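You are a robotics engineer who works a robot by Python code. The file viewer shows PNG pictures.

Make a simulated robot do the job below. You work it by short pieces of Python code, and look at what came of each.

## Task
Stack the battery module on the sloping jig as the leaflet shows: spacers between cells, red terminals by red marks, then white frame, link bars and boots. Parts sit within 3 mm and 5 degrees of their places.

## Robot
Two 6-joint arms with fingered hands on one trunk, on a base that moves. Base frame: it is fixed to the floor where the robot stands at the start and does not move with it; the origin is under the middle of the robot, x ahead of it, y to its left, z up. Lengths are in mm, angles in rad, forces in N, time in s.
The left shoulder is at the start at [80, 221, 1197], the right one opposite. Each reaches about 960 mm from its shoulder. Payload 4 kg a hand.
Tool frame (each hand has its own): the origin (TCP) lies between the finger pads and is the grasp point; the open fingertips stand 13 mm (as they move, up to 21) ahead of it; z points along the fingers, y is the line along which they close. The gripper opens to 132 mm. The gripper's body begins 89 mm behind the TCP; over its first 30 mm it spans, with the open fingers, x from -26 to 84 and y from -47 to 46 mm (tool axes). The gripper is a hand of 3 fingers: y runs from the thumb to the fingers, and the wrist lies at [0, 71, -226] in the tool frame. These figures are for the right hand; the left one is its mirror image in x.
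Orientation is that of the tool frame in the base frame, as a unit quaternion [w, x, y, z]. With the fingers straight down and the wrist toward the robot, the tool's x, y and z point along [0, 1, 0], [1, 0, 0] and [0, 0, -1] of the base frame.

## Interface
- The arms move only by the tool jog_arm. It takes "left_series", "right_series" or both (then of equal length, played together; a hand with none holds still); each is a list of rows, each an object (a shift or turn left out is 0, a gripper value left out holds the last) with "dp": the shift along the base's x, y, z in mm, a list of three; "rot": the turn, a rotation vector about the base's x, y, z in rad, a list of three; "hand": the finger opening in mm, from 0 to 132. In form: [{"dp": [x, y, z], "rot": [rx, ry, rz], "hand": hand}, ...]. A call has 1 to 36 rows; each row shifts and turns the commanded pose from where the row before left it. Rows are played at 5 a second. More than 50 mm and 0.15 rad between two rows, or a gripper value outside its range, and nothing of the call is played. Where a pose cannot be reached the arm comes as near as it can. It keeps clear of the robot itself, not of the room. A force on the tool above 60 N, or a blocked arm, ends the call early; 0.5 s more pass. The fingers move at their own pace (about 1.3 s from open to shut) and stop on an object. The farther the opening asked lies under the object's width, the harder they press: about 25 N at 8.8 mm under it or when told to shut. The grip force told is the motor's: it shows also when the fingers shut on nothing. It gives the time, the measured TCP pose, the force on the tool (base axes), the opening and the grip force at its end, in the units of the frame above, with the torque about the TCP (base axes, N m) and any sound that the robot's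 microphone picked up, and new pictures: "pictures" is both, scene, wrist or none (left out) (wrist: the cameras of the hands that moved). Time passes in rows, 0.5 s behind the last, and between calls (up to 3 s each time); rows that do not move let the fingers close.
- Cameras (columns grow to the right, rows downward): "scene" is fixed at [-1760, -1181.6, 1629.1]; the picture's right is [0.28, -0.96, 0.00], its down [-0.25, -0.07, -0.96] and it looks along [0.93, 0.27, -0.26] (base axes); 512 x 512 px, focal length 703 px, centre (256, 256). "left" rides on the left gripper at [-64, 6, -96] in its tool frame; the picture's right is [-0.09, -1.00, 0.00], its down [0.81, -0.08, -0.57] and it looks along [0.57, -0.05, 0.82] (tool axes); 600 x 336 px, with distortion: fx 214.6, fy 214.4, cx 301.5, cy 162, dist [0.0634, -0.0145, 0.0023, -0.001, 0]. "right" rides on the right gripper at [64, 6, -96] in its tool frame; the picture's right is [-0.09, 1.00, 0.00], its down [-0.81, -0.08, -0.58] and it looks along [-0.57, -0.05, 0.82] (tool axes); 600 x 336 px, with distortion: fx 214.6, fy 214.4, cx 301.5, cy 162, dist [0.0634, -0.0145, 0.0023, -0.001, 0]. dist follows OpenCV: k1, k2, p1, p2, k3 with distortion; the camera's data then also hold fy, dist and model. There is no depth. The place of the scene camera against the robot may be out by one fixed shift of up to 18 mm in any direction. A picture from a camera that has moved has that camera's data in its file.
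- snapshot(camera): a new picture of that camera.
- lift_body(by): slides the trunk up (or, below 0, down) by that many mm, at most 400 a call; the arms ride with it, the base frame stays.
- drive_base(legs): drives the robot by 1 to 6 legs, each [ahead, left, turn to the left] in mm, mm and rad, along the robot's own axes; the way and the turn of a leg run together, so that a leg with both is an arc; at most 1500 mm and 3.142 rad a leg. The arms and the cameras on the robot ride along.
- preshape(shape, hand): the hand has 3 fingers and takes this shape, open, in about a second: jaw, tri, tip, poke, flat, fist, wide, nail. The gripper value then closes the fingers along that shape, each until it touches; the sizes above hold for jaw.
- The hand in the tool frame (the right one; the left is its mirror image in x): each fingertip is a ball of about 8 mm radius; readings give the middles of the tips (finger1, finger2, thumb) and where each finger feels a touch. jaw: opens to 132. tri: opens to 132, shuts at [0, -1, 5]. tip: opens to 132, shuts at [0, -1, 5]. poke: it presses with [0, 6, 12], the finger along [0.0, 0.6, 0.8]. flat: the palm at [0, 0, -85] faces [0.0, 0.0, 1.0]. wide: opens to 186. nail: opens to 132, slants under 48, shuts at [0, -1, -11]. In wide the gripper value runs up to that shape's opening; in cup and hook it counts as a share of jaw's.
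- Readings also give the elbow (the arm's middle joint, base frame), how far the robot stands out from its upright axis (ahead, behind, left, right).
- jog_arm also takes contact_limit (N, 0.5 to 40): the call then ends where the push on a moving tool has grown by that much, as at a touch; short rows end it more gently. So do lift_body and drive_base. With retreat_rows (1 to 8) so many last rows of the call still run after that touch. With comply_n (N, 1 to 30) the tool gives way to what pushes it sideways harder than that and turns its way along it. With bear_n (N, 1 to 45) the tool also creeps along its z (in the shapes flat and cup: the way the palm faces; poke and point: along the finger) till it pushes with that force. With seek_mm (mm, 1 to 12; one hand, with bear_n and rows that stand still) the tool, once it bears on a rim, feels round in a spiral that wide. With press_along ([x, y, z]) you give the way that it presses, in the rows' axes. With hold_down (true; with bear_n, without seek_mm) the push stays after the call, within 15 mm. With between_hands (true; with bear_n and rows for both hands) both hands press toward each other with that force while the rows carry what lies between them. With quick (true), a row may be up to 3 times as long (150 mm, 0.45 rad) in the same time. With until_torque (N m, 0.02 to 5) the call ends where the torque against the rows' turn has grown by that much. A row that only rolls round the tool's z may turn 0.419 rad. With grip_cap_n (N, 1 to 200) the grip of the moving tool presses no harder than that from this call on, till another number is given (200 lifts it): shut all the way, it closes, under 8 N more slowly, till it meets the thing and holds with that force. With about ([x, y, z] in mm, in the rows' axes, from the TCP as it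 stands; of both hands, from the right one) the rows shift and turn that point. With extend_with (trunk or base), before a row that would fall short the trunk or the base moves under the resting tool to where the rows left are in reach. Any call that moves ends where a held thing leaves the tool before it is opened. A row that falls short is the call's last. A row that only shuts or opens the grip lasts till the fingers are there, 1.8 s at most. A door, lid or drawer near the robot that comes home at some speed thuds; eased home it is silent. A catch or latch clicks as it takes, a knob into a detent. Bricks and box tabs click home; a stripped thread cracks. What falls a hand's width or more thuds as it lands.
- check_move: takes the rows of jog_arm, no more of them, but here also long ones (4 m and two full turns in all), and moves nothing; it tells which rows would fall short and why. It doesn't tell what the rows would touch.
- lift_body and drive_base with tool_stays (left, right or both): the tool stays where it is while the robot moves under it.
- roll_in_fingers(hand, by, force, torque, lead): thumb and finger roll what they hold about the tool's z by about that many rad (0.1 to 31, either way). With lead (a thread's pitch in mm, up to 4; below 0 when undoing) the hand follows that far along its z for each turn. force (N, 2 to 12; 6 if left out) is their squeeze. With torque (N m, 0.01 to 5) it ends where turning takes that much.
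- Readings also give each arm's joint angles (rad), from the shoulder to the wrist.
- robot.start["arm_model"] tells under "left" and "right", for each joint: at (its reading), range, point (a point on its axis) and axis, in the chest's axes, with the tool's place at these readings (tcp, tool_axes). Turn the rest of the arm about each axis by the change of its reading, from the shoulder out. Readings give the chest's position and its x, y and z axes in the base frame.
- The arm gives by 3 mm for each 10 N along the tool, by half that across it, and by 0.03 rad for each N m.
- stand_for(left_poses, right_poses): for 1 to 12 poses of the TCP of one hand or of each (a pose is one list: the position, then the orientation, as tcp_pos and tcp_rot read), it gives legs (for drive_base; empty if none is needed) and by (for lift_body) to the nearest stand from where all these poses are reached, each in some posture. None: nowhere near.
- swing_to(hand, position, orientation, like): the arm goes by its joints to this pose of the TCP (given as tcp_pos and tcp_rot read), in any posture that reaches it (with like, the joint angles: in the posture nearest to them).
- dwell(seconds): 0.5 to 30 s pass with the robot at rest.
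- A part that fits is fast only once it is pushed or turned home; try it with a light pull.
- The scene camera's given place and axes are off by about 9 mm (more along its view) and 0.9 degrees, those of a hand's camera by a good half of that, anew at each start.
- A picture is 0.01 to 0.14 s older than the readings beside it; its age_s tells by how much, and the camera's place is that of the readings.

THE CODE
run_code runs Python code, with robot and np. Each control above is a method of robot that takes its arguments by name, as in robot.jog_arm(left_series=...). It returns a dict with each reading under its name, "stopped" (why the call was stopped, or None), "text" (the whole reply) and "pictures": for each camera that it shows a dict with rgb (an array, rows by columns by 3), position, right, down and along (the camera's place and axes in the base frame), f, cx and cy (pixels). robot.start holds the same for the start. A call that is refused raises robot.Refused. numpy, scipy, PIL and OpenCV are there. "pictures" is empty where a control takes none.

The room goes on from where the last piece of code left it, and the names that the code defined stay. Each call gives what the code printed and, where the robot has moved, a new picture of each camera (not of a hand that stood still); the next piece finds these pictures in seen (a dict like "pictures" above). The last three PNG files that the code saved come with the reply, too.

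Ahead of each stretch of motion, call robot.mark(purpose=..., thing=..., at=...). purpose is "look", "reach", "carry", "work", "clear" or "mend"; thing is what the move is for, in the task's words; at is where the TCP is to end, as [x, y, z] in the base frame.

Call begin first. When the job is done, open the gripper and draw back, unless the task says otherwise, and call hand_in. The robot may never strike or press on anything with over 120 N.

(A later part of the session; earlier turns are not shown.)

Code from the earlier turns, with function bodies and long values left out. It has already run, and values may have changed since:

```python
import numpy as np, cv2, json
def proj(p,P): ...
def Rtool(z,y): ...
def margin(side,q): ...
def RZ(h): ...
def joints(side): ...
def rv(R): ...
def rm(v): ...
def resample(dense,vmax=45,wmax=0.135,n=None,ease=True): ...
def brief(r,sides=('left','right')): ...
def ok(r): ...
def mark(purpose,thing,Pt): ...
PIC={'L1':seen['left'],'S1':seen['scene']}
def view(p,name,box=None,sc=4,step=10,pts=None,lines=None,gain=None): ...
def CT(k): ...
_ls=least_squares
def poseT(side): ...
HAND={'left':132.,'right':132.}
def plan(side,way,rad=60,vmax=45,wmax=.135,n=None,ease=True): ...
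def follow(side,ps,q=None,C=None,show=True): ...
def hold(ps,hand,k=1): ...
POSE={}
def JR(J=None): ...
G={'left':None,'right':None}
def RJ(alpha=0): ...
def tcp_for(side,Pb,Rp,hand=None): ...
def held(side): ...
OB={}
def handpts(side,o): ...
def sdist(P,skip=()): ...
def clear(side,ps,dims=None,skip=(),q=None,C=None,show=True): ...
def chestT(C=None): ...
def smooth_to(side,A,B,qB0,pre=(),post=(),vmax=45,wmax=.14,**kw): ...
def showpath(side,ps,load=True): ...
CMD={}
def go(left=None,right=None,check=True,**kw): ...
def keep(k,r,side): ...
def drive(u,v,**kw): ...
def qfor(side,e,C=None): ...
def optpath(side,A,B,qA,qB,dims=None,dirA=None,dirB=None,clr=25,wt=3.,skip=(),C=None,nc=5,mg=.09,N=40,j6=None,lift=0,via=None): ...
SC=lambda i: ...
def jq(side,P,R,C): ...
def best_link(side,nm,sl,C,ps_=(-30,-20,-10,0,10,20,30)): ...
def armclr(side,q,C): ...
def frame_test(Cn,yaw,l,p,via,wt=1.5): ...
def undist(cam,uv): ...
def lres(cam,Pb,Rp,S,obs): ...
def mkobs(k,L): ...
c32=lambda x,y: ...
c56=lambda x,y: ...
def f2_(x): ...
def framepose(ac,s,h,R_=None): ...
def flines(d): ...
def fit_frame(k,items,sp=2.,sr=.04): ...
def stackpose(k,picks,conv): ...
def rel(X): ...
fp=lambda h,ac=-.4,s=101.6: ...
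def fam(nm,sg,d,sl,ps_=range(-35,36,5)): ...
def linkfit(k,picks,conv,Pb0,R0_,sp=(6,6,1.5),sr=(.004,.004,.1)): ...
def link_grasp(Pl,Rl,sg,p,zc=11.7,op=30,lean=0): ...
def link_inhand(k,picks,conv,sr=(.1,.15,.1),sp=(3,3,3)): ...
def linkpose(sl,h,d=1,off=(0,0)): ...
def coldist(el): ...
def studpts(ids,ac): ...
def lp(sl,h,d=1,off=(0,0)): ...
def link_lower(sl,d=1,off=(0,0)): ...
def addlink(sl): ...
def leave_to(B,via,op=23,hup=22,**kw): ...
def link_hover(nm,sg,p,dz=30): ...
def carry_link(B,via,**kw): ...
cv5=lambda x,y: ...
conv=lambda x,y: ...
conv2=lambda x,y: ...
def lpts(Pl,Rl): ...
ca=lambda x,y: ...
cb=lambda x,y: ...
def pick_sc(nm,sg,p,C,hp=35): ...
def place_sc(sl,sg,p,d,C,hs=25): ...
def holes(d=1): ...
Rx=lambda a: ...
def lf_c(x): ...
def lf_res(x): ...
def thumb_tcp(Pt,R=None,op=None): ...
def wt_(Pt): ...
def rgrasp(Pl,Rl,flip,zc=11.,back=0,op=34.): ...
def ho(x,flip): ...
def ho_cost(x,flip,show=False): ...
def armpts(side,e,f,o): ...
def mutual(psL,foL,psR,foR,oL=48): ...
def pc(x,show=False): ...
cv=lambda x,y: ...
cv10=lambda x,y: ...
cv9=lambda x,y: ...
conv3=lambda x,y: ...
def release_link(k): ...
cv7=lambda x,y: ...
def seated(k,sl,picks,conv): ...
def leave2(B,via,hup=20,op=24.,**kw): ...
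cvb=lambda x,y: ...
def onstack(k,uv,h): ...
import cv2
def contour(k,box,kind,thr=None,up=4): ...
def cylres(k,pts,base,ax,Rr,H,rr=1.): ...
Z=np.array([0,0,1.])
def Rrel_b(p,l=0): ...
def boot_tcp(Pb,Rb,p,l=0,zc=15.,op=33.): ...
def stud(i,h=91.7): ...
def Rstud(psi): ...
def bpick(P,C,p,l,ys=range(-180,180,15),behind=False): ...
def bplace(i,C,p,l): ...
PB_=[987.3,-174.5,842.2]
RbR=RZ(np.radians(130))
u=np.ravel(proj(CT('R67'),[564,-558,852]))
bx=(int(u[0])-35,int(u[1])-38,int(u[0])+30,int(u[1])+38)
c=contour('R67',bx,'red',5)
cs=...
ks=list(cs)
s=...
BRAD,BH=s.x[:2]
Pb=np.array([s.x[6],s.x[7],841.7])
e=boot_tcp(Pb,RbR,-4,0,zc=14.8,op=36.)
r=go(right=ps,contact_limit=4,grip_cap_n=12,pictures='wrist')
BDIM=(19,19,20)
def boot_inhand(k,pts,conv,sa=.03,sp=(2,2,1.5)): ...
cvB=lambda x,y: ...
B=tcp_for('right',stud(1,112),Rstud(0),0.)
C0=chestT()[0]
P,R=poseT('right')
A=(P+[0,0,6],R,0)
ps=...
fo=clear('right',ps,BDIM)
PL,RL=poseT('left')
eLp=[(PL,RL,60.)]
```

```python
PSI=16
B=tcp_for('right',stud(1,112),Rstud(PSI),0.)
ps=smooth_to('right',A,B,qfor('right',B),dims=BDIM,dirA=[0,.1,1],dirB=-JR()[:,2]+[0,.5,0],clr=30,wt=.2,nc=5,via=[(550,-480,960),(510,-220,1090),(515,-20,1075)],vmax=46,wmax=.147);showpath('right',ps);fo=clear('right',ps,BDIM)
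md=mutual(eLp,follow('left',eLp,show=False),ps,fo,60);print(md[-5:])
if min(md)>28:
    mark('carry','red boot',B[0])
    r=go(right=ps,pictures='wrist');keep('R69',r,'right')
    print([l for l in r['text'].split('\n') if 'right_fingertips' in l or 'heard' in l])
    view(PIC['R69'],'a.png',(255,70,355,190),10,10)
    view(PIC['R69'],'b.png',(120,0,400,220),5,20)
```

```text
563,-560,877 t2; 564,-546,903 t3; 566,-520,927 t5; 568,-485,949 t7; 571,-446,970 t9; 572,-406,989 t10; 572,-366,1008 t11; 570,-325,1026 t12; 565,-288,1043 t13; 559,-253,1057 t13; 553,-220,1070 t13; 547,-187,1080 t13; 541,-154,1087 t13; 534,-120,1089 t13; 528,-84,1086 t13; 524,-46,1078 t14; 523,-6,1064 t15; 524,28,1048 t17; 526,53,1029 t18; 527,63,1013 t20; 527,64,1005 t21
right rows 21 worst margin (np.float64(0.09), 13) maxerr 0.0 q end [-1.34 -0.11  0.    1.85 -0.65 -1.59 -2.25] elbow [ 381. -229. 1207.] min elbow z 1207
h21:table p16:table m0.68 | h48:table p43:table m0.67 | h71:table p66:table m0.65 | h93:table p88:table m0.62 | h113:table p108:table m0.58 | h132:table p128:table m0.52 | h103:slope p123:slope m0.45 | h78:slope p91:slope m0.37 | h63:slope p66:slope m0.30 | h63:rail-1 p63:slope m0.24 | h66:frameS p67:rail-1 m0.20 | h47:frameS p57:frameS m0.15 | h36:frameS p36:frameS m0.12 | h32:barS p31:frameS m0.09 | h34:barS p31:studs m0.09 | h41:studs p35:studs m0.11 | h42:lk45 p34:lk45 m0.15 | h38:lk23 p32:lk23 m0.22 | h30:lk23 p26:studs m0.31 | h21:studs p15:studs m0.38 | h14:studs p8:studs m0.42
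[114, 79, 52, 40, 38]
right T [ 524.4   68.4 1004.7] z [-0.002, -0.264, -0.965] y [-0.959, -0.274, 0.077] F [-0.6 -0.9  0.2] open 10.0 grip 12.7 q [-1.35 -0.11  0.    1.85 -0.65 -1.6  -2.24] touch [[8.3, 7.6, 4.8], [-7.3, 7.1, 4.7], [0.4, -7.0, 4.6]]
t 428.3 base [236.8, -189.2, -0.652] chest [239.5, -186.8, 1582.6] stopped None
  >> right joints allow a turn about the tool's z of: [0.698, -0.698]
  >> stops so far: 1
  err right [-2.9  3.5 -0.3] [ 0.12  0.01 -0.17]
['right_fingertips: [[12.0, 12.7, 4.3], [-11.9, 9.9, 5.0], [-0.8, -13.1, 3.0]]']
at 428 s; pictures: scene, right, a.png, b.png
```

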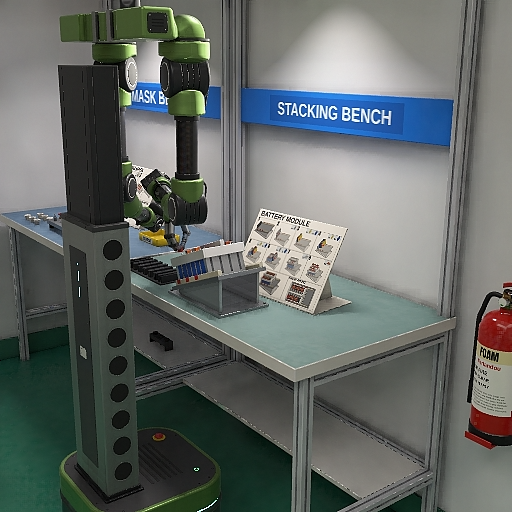

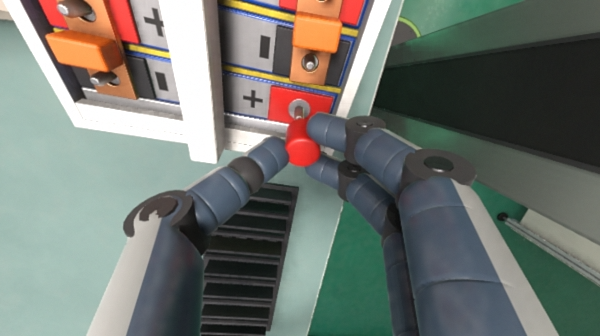

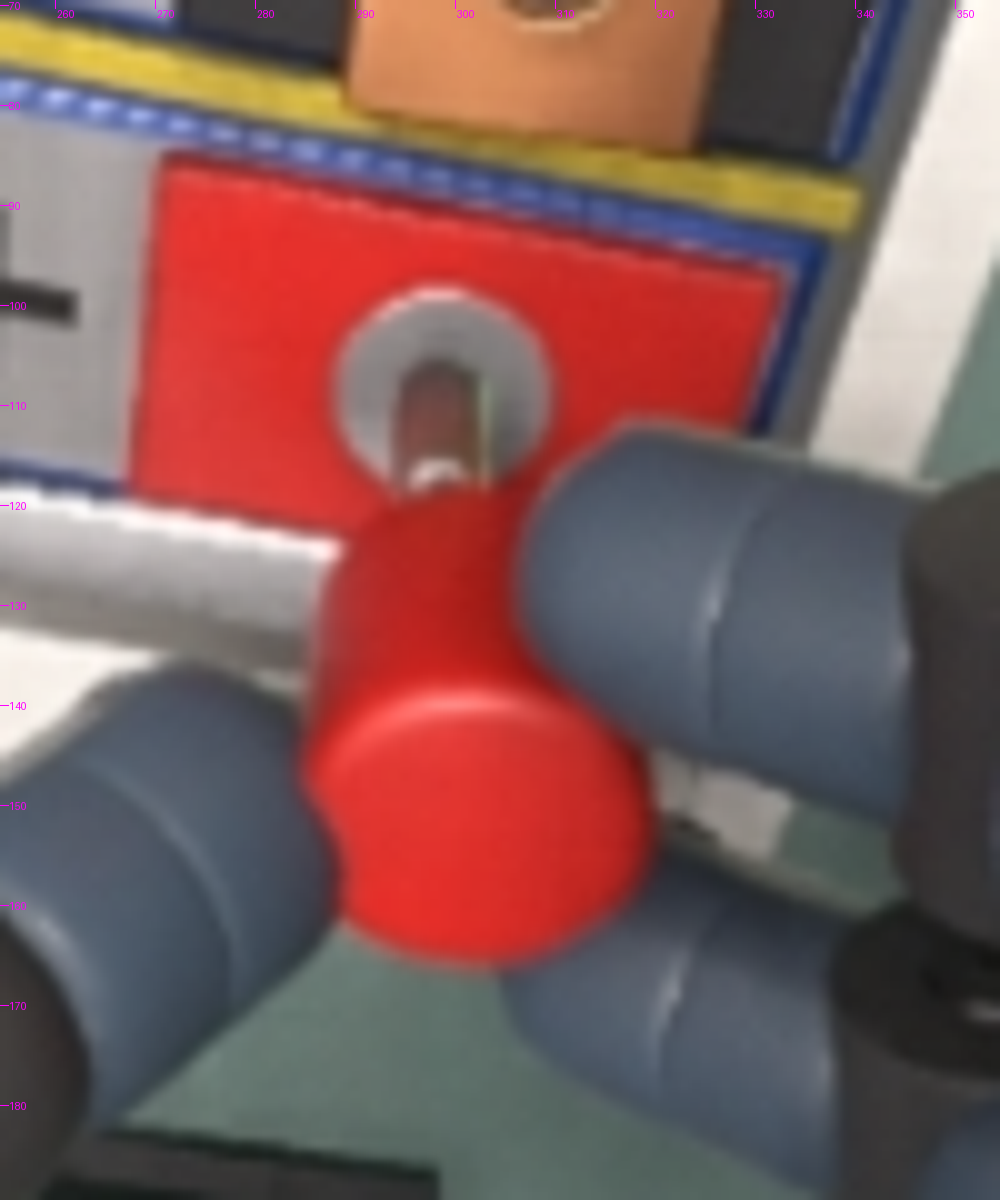

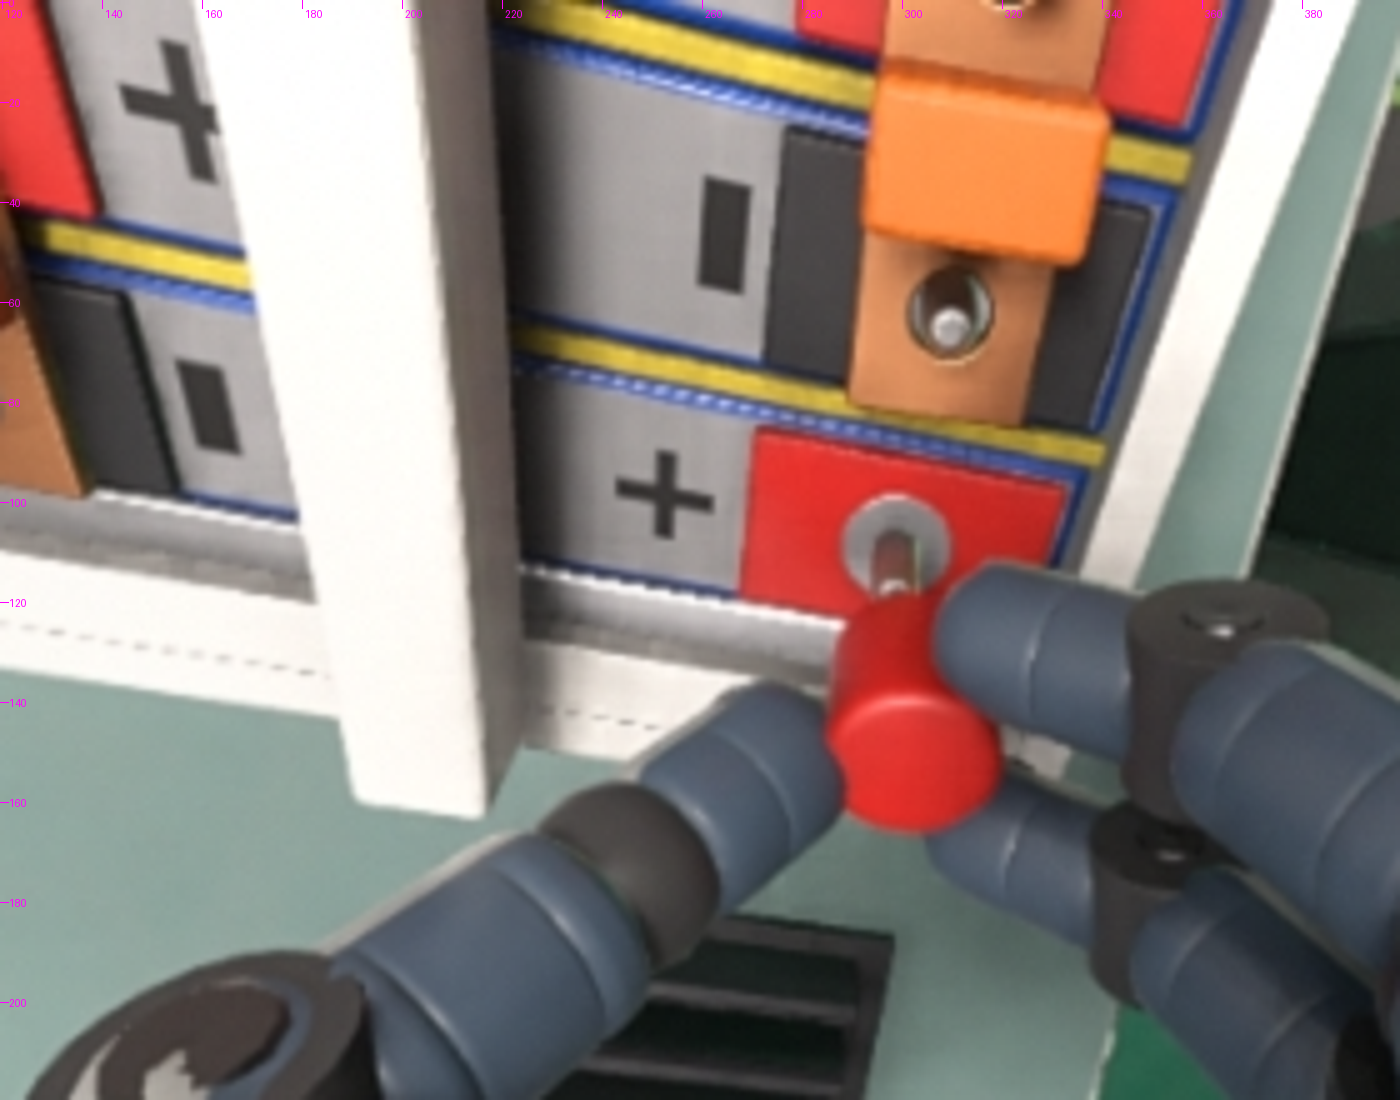

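```python
boot_inhand('R69',[(470,488),(420,494),(375,517),(342,552),(322,600),(310,680),(653,790),(657,830),(645,880),(600,928),(540,960),(480,971),(420,963),(370,943),(345,925)],cv10,sa=.04,sp=(1.5,1.5,1))
conv4=lambda x,y:(x/5+119.5,y/5-.5)
PS,RS=stackpose('R69',{'2minus':(724,235),'1plus':(664,494),'1pr':(896,548),'2sb':(950,327),'1minus':(208,408),'2plus':(186,112),'1ril':(756,429),'2bir':(785,127),'1rir':(740,595)},conv4)
def bootrel():
    Pb,Rp=held('right');print('boot base',rel(Pb).round(1),'axis',(Rp[:,2]@RS).round(3))
bootrel()
print('stud tip pred',(np.ravel(proj(CT('R69'),PS+RS@[-52.5,-SC(1),13.9]))-[254.5,69.5])*10,'pad',onstack('R69',cv10(442,395),1.7))
```

```text
shift [-0.24 -0.29 -0.18] tilt [-1.1 -0.1] rms 0.06 base in tool [ 3.24  2.39 18.34] axis [-0.09 -0.04 -0.99] centre at tips [2.09 1.86 5.5 ]
pnp shift [0.61 0.52 2.25] rot deg [-0.33 -0.03  0.38] rms px 0.41
boot base [-55.4  22.8  22.1] axis [0.02 0.   1.  ]
stud tip pred [444.86 488.77] pad [-52.23  25.97   1.7 ]
at 428 s; pictures: none, as the robot has not moved
```

```python
r=robot.snapshot(camera='right');keep('R70',r,'right');print(poseT('right')[0],POSE['R69'][0])
a=np.asarray(PIC['R69']['rgb'],np.float32).mean(2)[10:110,130:340];b=np.asarray(PIC['R70']['rgb'],np.float32).mean(2)[10:110,130:340]
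print(cv2.phaseCorrelate(a,b))
```

```text
[ 525.52   69.3  1006.16] [ 525.52   69.3  1006.16]
((0.019192817029505704, -0.004168239246325811), 1.0067306363141095)
at 428 s; pictures: none, as the robot has not moved
```

```python
def bp(i,h,psi,off=(0,0)):
    Rs=RJ()@rm(rv(RJ().T@RS)*.5)@RJ().T
    return tcp_for('right',PS+RS@[-52.5+off[0],-(SC(i)+off[1]),h],Rs@Rstud(psi),0)
CMD.pop('right',None)
ps=plan('right',[bp(1,17.5,PSI,(.3,-.2)),bp(1,-.5,PSI,(.3,-.2))],1.5,3,.02,ease=False)
showpath('right',ps)
mark('carry','red boot',ps[-1][0])
r=go(right=ps,contact_limit=4,comply_n=1.5,pictures='wrist');keep('R71',r,'right')
bootrel()
print([l for l in r['text'].split('\n') if 'right_fingertips' in l or 'heard' in l])
view(PIC['R71'],'a.png',(235,70,385,200),7,10)
```

```text
526,67,1004 t21; 527,65,1003 t21; 528,63,1001 t21; 528,62,998 t21; 528,61,996 t21; 528,60,993 t21; 528,60,991 t21; 528,59,988 t21; 528,58,986 t21
right T [528.4  58.1 988. ] z [0.018, -0.256, -0.967] y [-0.957, -0.284, 0.057] F [-1.2 -0.3  2.3] open 11.2 grip 11.7 q [-1.34 -0.14  0.    1.84 -0.67 -1.54 -2.22] touch [[8.2, 9.1, 3.3], [-7.1, 6.9, 5.1], [-0.1, -6.6, 4.8]]
t 430.7 base [236.9, -189.2, -0.652] chest [239.4, -186.7, 1582.6] stopped stopped in row 9 (right hand): the force on the tool changed by as much as was asked; the commanded pose now lies on the row's line, as far along as the tool got
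  >> right joints allow a turn about the tool's z of: [0.698, -0.698]
  >> stops so far: 1
  >> stopped in row 9 (right hand): the force on the tool changed by as much as was asked; the commanded pose now lies on the row's line, as far along as the tool got
boot base [-53.2  26.2   2.4] axis [-0.   -0.01  1.  ]
['right_fingertips: [[11.6, 13.6, 3.9], [-12.2, 9.4, 4.9], [-0.8, -13.1, 3.0]]']
at 431 s; pictures: scene, right, a.png
```

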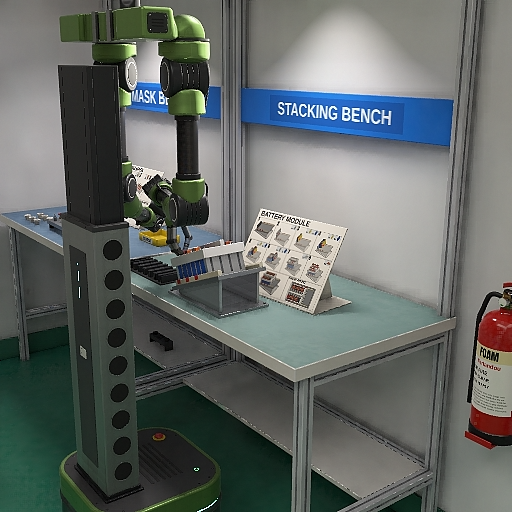

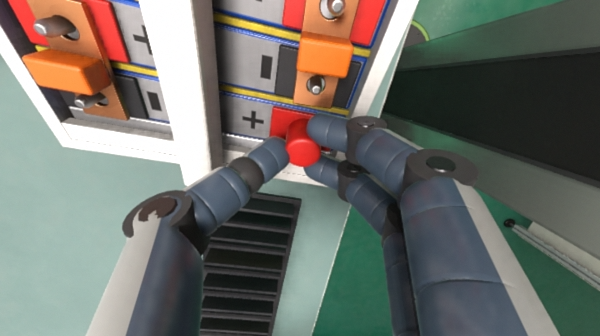

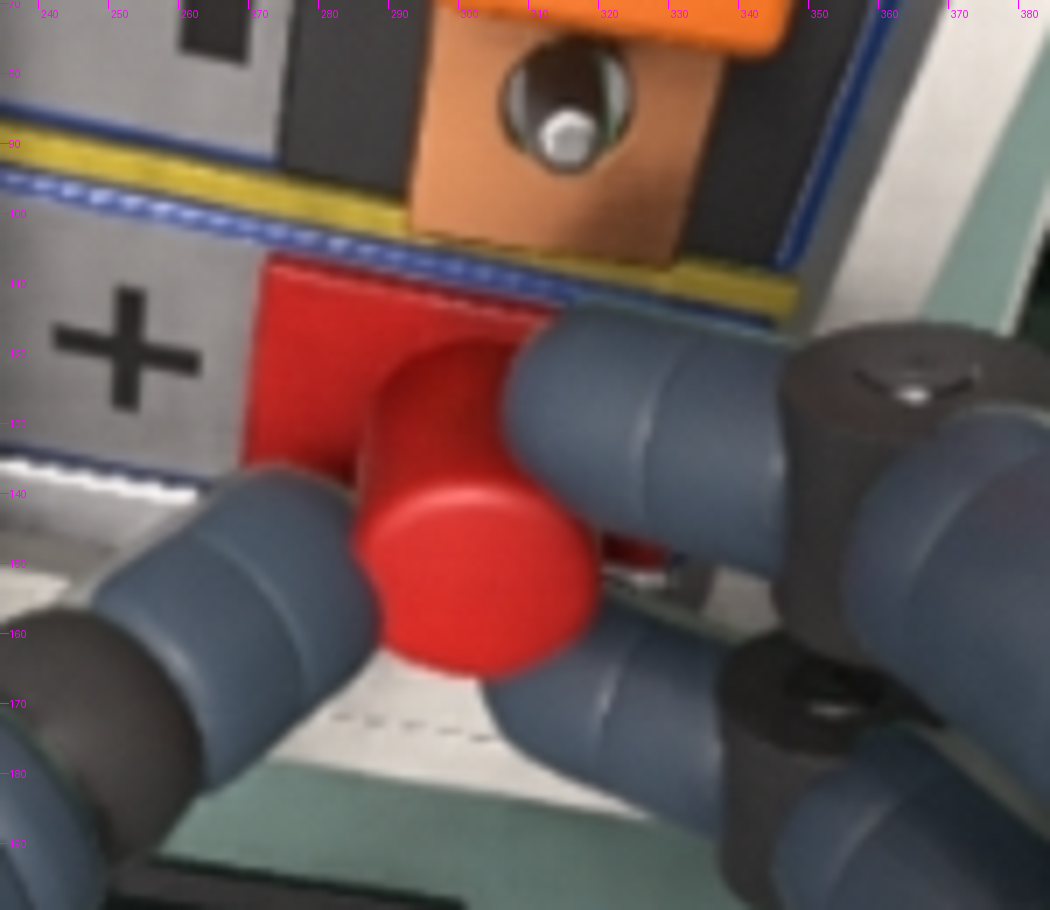

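```python
CMD.pop('right',None);P,R=poseT('right');n=RS[:,2]
ps=[(P-n*d,R,0.) for d in(1,2,3,4,5)]
mark('work','red boot',ps[-1][0])
r=go(right=ps,contact_limit=8,pictures='wrist');keep('R72',r,'right')
bootrel()
print([l for l in r['text'].split('\n') if 'right_fingertips' in l or 'heard' in l or 'right_mean' in l])
view(PIC['R72'],'a.png',(235,70,385,200),7,10)
```

```text
right T [528.7  57.7 988.2] z [0.018, -0.256, -0.967] y [-0.957, -0.284, 0.057] F [-1.3 -0.3  3.2] open 12.3 grip 11.7 q [-1.34 -0.14  0.    1.84 -0.67 -1.54 -2.22] touch [[9.6, 9.2, 3.5], [-6.3, 7.4, 5.5], [-0.2, -7.1, 3.9]]
t 432.6 base [236.9, -189.2, -0.652] chest [239.2, -186.7, 1582.6] stopped stopped in row 5 (right hand): the force on the tool changed by as much as was asked; the commanded pose now lies on the row's line, as far along as the tool got
  >> right joints allow a turn about the tool's z of: [0.698, -0.698]
  >> stops so far: 1
  >> stopped in row 5 (right hand): the force on the tool changed by as much as was asked; the commanded pose now lies on the row's line, as far along as the tool got
boot base [-52.4  26.4   1.6] axis [-0.   -0.01  1.  ]
['right_fingertips: [[11.6, 13.6, 3.9], [-11.7, 9.3, 4.5], [0.2, -11.9, 2.9]]']
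at 433 s; pictures: scene, a.png
```

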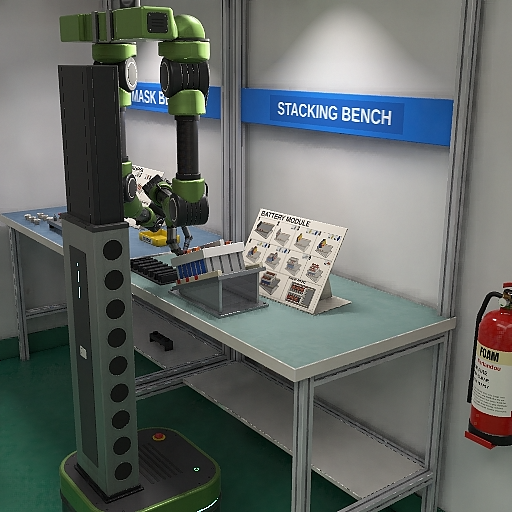

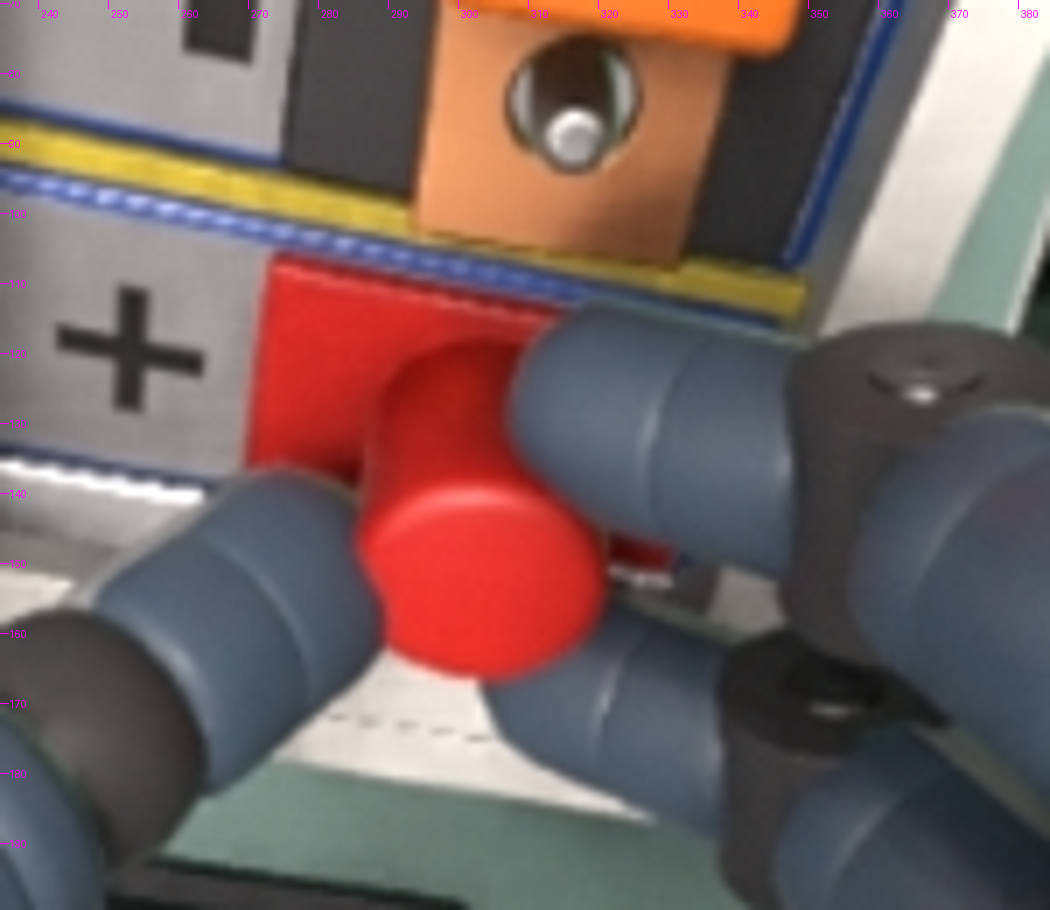

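```python
CMD.pop('right',None);mark('clear','red boot',poseT('right')[0])
r=robot.jog_arm(right_series=[{'hand':23}],grip_cap_n=15,pictures='wrist');brief(r,['right']);HAND['right']=23.;keep('R73',r,'right')
print([l for l in r['text'].split('\n') if 'right_fingertips' in l or 'right_touch' in l])
view(PIC['R73'],'a.png',(235,70,385,200),7,10)
```

```text
right T [528.5  56.7 985.9] z [0.018, -0.256, -0.967] y [-0.957, -0.284, 0.057] F [-0.5 -0.7  0.5] open 22.8 grip 0.1 q [-1.34 -0.14  0.    1.83 -0.67 -1.53 -2.21] touch None
t 434.1 base [236.9, -189.2, -0.652] chest [239.5, -186.8, 1582.6] stopped None
  >> right joints allow a turn about the tool's z of: [0.698, -0.698]
  >> stops so far: 1
['right_fingertips: [[12.1, 18.6, 5.5], [-11.8, 18.4, 4.4], [-0.3, -20.6, 3.5]]']
at 434 s; pictures: scene, right, a.png
```

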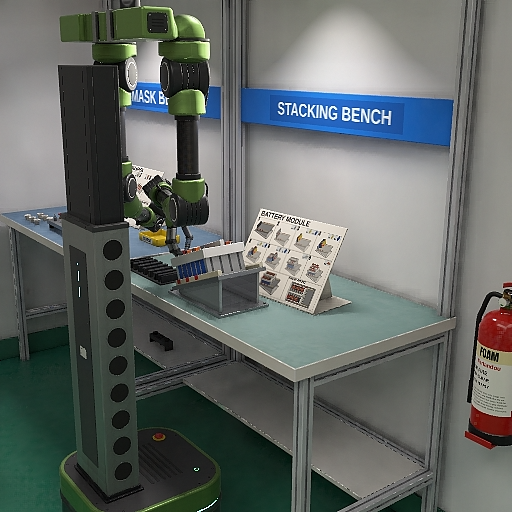

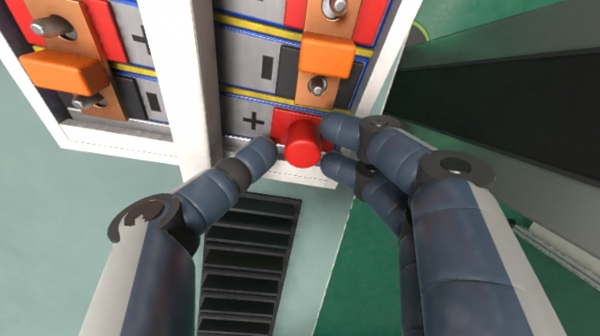

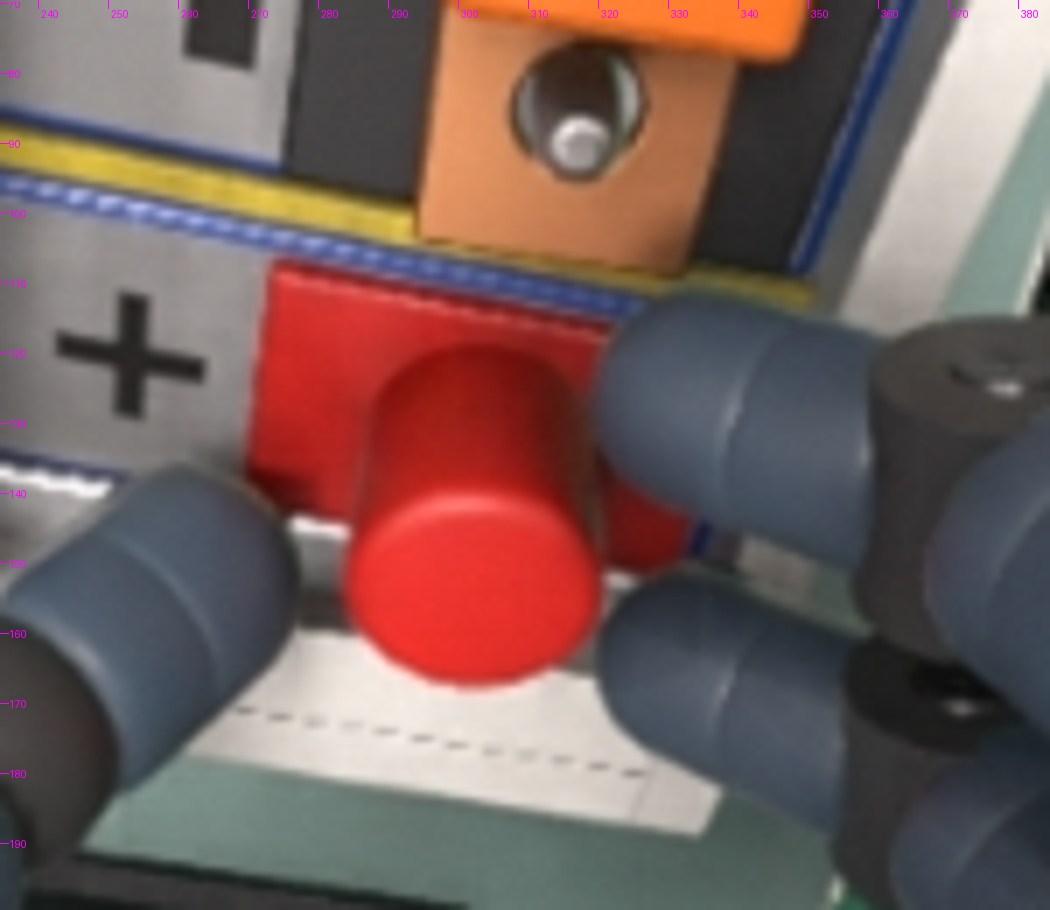

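```python
OB['bootRs']=(stud(1,101.7),RJ(),np.array([9.5,9.5,10.]))
CMD.pop('right',None);P,R=poseT('right');M=JR()
ps=[(P+M@[0,0,h],R,23.) for h in(4,12,20,24)]
mark('clear','red boot',ps[-1][0])
r=go(right=ps,pictures='wrist');keep('R74',r,'right')
view(PIC['R74'],'a.png',(255,70,355,170),10,10)
view(PIC['R74'],'b.png',(120,0,400,220),5,20)
```

```text
right T [ 528.4   65.2 1009.5] z [0.018, -0.256, -0.967] y [-0.957, -0.284, 0.057] F [-0.5 -0.2  0.2] open 22.7 grip 0.1 q [-1.35 -0.12  0.    1.88 -0.67 -1.59 -2.25] touch None
t 435.6 base [236.9, -189.2, -0.652] chest [239.5, -186.8, 1582.6] stopped None
  >> right joints allow a turn about the tool's z of: [0.698, -0.698]
  >> stops so far: 1
  err right [-0.1 -1.4 -1.1] [ 0.17 -0.06 -0.06]
at 436 s; pictures: scene, right, a.png, b.png
```

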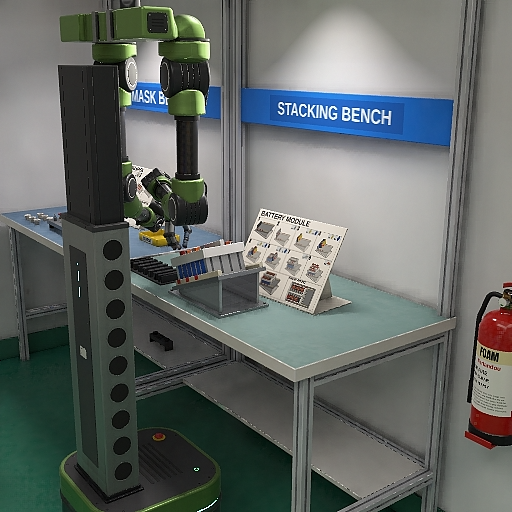

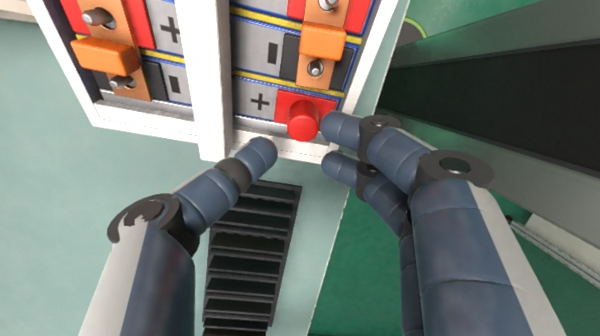

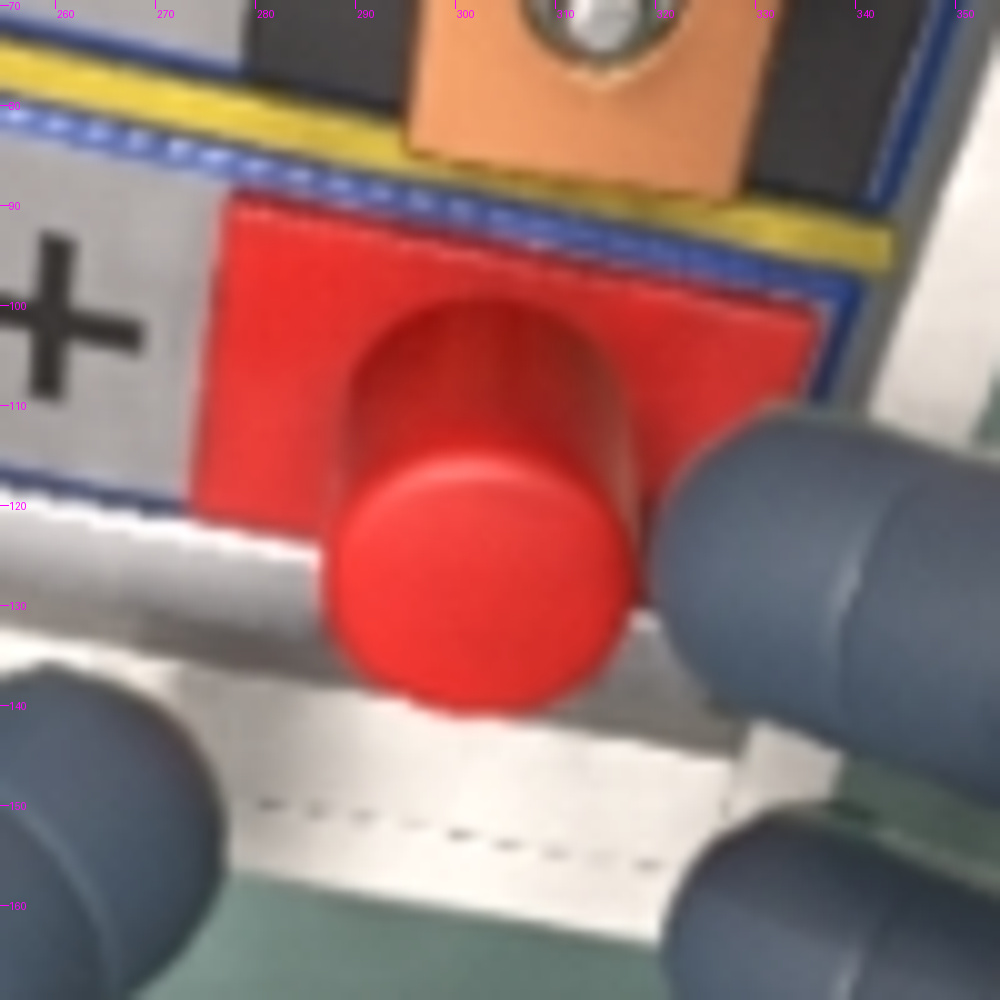

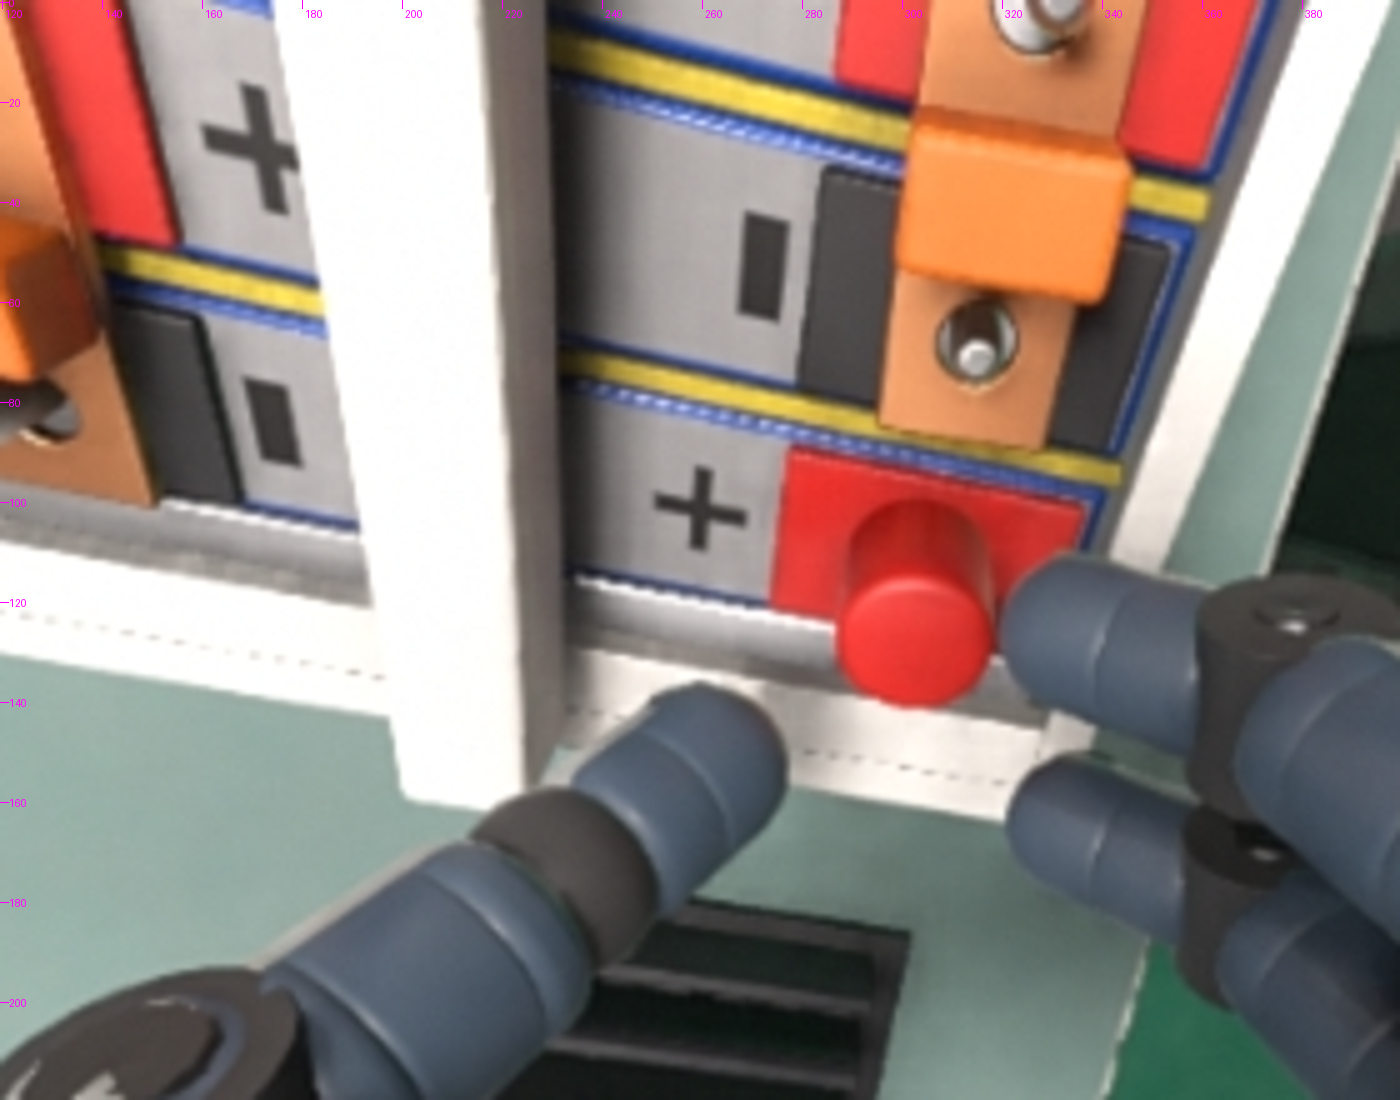

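```python
PS,RS=stackpose('R74',{'2minus':(764,267),'1plus':(701,509),'2sb':(975,355),'1minus':(273,423),'2plus':(264,150),'1ril':(790,447),'2bir':(824,166),'1rir':(770,608),'3sr':(1057,5)},conv4)
def boot_seat(k,i,pts,conv):
    c=[conv(*u) for u in pts];b0=PS+RS@[-52.5,-SC(i),1.7]
    def f(x): return np.r_[cylres(k,c,b0+RS@x[:3],(RS@rm([x[3],x[4],0]))[:,2],BRAD,BH)/.15,x[:3]/[4,4,3],x[3:]/.15]
    s=_ls(f,np.zeros(5),x_scale=[1,1,1,.05,.05]);print('boot off (across,-s,h)',s.x[:3].round(1),'tilt',np.degrees(s.x[3:]).round(1),'rms %.2f'%(np.std(s.fun[:len(c)])*.15))
boot_seat('R74',1,[(490,296),(430,303),(380,332),(352,375),(338,450),(325,550),(325,610),(350,665),(405,703),(480,718),(555,705),(610,658),(637,590),(637,480),(622,375),(590,330),(545,303)],cv10)
CA=np.array([422,0,1583.]);C0=chestT()[0];sh=CA-C0;sh[2]=0;print(sh)
for l in(-4,-6,-8):
    print(l,'pick',bpick(PB_,CA,0,l,range(90,181,10),behind=True),'\n  place',bplace(6,CA,0,l))
    print(l,'p-4 pick',bpick(PB_,CA,-4,l,range(90,181,10),behind=True),'\n  place',bplace(6,CA,-4,l))
```

```text
pnp shift [ 1.14 -0.58 -0.01] rot deg [-0.37 -0.45  0.12] rms px 0.72
boot off (across,-s,h) [ 0.5 -1.6  3.5] tilt [-3.   0.4] rms 0.10
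[118.28   2.55   0.  ]
-4 pick ['150:m0.20 j7 -0.7 clr72 w93 h42 j4 0.40', '160:m0.32 j7 -0.9 clr62 w102 h51 j4 0.52'] 
  place ['30:m0.16 j7 -2.3', '45:m0.22 j7 -2.5', '60:m0.19 j7 -2.7', '105:m0.19 j7 2.7', '120:m0.21 j7 2.5', '135:m0.14 j7 2.2']
-4 p-4 pick ['140:m0.26 j7 -0.5 clr66 w98 h45 j4 0.46', '150:m0.33 j7 -0.7 clr56 w107 h49 j4 0.57'] 
  place ['15:m0.08 j7 -2.0', '30:m0.21 j7 -2.2', '45:m0.19 j7 -2.5', '60:m0.18 j7 -2.8', '90:m0.06 j7 2.9', '105:m0.21 j7 2.7', '120:m0.21 j7 2.5', '135:m0.08 j7 2.3']
-6 pick ['140:m0.22 j7 -0.6 clr72 w91 h40 j4 0.42', '150:m0.31 j7 -0.8 clr65 w97 h46 j4 0.51', '160:m0.39 j7 -0.9 clr57 w104 h53 j4 0.59'] 
  place ['30:m0.15 j7 -2.3', '45:m0.23 j7 -2.5', '60:m0.21 j7 -2.8', '105:m0.21 j7 2.7', '120:m0.22 j7 2.5', '135:m0.13 j7 2.3']
-6 p-4 pick ['130:m0.25 j7 -0.4 clr67 w96 h40 j4 0.48', '140:m0.29 j7 -0.6 clr59 w104 h44 j4 0.57'] 
  place ['15:m0.08 j7 -2.1', '30:m0.21 j7 -2.3', '45:m0.20 j7 -2.5', '60:m0.19 j7 -2.8', '90:m0.05 j7 2.9', '105:m0.23 j7 2.7', '120:m0.19 j7 2.5', '135:m0.07 j7 2.3']
-8 pick ['110:m0.20 j7 -0.2 clr76 w86 h34 j4 0.40', '120:m0.23 j7 -0.3 clr73 w88 h36 j4 0.44', '130:m0.26 j7 -0.5 clr69 w92 h39 j4 0.49', '140:m0.30 j7 -0.6 clr64 w96 h43 j4 0.54', '150:m0.35 j7 -0.8 clr59 w101 h48 j4 0.59'] 
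  place ['30:m0.14 j7 -2.3', '45:m0.24 j7 -2.5', '60:m0.22 j7 -2.8', '105:m0.22 j7 2.7', '120:m0.23 j7 2.5', '135:m0.12 j7 2.3']
-8 p-4 pick ['100:m0.19 j7 -0.0 clr77 w87 h33 j4 0.39', '110:m0.21 j7 -0.1 clr71 w91 h34 j4 0.46', '120:m0.23 j7 -0.3 clr65 w97 h36 j4 0.52', '130:m0.26 j7 -0.4 clr59 w103 h39 j4 0.59'] 
  place ['15:m0.08 j7 -2.1', '30:m0.20 j7 -2.3', '45:m0.21 j7 -2.6', '60:m0.19 j7 -2.8', '90:m0.04 j7 3.0', '105:m0.24 j7 2.7', '120:m0.17 j7 2.5', '135:m0.06 j7 2.3']
at 436 s; pictures: none, as the robot has not moved
```

```python
LB,PBp=-6,-3
eg=boot_tcp(PB_,RZ(np.radians(138)),PBp,LB,op=36.);print(eg[0],eg[1][:,2],jq('right',eg[0],eg[1],CA),armclr('right',qfor('right',eg,CA),CA))
P,R=poseT('right');CMD.pop('right',None);HAND['right']=23.
Rm2=rm(rv(eg[1]@R.T)*.25)@R;print(Rm2[:,2],Rm2[:,1])
Bm2=(np.array([590,20,1105.]),Rm2,36.);print(jq('right',Bm2[0],Bm2[1],C0))
d=optpath('right',(P,R,23.),Bm2,joints('right'),qfor('right',Bm2),dirA=M@[0,.1,1],dirB=[1,-.3,.5],clr=35,wt=.1,nc=3)
ps=resample(d,40,.14);ps=[(e[0],e[1],36. if i>0 else 23.) for i,e in enumerate(ps)];showpath('right',ps,False);fo=clear('right',ps)
PL,RL=poseT('left');eLp=[(PL,RL,60.)];print(mutual(eLp,follow('left',eLp,show=False),ps,fo,60))
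for f in np.linspace(0,1,4):
    H=handpts('right',36);dd,w=sdist(Bm2[0]+sh*f+H[:,:3]@Bm2[1].T,());dd-=H[:,3]
    H=handpts('left',60);d2,w2=sdist(PL+sh*f+H[:,:3]@RL.T,());d2-=H[:,3]
    print(round(dd.min()),w[dd.argmin()],round(d2.min()),w2[d2.argmin()])
```

```text
[ 985.5  -176.13  861.97] [ 0.11  0.04 -0.99] m0.46 j4 0.52 j7 -0.55 (np.float64(63.09907447349585), np.float64(99.04089790805813))
[-0.05 -0.18 -0.98] [-0.94  0.35 -0.02]
m0.03 j4 2.08 j7 -2.10
527,68,1025 t14; 535,62,1051 t13; 551,47,1076 t10; 572,33,1099 t7; 585,23,1106 t7; 589,19,1105 t8; 590,19,1104 t10; 590,19,1104 t11
right rows 8 worst margin (np.float64(0.03), 7) maxerr 0.0 q end [-1.1  -0.05  0.    2.08 -0.81 -1.98 -2.1 ] elbow [ 391. -205. 1207.] min elbow z 1206
h25:bootRs m0.36 | h46:barS m0.26 | h64:barS m0.23 | h79:barS m0.28 | h80:barS m0.23 | h80:barS m0.14 | h81:barS m0.07 | h81:barS m0.03
[40, 57, 88, 122, 135, 136, 137, 138]
82 barS 102 rack
83 barS 103 rack
90 lk34 114 rack
97 lk34 133 rack
at 436 s; pictures: none, as the robot has not moved
```

```python
zz=np.array([.12,-.08,-1.]);zz/=np.linalg.norm(zz);yy=np.array([-1,.2,0.]);yy-=zz*(yy@zz)
Bm2=(np.array([585,10,1100.]),Rtool(zz,yy),36.);print(jq('right',Bm2[0],Bm2[1],C0))
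d=optpath('right',(P,R,23.),Bm2,joints('right'),qfor('right',Bm2),dirA=M@[0,.1,1],dirB=[1,-.4,.7],clr=35,wt=0,nc=3)
ps=resample(d,40,.14);ps=[(e[0],e[1],36. if i>0 else 23.) for i,e in enumerate(ps)];showpath('right',ps,False);fo=clear('right',ps)
if min(margin('right',f[0]) for f in fo)>.08:
    mark('reach','black boot',Bm2[0])
    r=go(right=ps,pictures='wrist');keep('R75',r,'right')
    if ok(r):
        mark('reach','black boot',Bm2[0]+sh)
        r=drive(420,0)
        r=robot.snapshot(camera='right');keep('R76',r,'right');print(chestT()[0])
        view(PIC['R75'],'a.png',(200,0,520,240),4,20)
        view(PIC['R76'],'b.png',(340,0,600,200),5,20)
```

```text
m0.26 j4 2.20 j7 -2.05
527,66,1017 t14; 538,55,1037 t11; 552,38,1058 t10; 565,21,1080 t8; 578,12,1094 t8; 585,9,1099 t8
right rows 6 worst margin (np.float64(0.26), 5) maxerr 0.0 q end [-1.18 -0.21  0.    2.21 -0.84 -1.75 -2.05] elbow [ 365. -263. 1208.] min elbow z 1206
h17:bootRs m0.39 | h32:barS m0.34 | h46:barS m0.31 | h60:barS m0.28 | h66:barS m0.26 | h68:barS m0.26
right T [ 585.4    8.1 1097.5] z [0.116, -0.079, -0.99] y [-0.974, 0.185, -0.128] F [-0.   0.2  0.5] open 36.5 grip 0.0 q [-1.18 -0.22  0.    2.21 -0.84 -1.75 -2.05] touch None
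t 437.3 base [236.9, -189.2, -0.652] chest [239.5, -187.1, 1582.6] stopped None
  >> right joints allow a turn about the tool's z of: [0.349, -0.873]
  >> stops so far: 1
  err right [-0.2 -1.1 -2.1] [0.02 0.2  0.12]
left T [ 837.8  327.9 1211.1] z [0.351, -0.586, 0.73] y [-0.599, -0.74, -0.306] F [ 0.9  0.7 -0.1] open 59.7 grip 0.1 q [ 0.72 -0.13  0.    1.26  2.72 -1.44  2.54] touch None
right T [ 704.2   14.4 1097.5] z [0.116, -0.079, -0.99] y [-0.974, 0.187, -0.129] F [-0.4 -0.4 -0.8] open 36.5 grip 0.0 q [-1.19 -0.22  0.    2.2  -0.84 -1.75 -2.05] touch None
t 439.1 base [333.6, -252.9, -0.657] chest [339.3, -255.5, 1583.4] stopped None
  >> stops so far: 1
[ 424.73    3.64 1583.4 ]
at 439 s; pictures: scene, right, left, a.png, b.png
```

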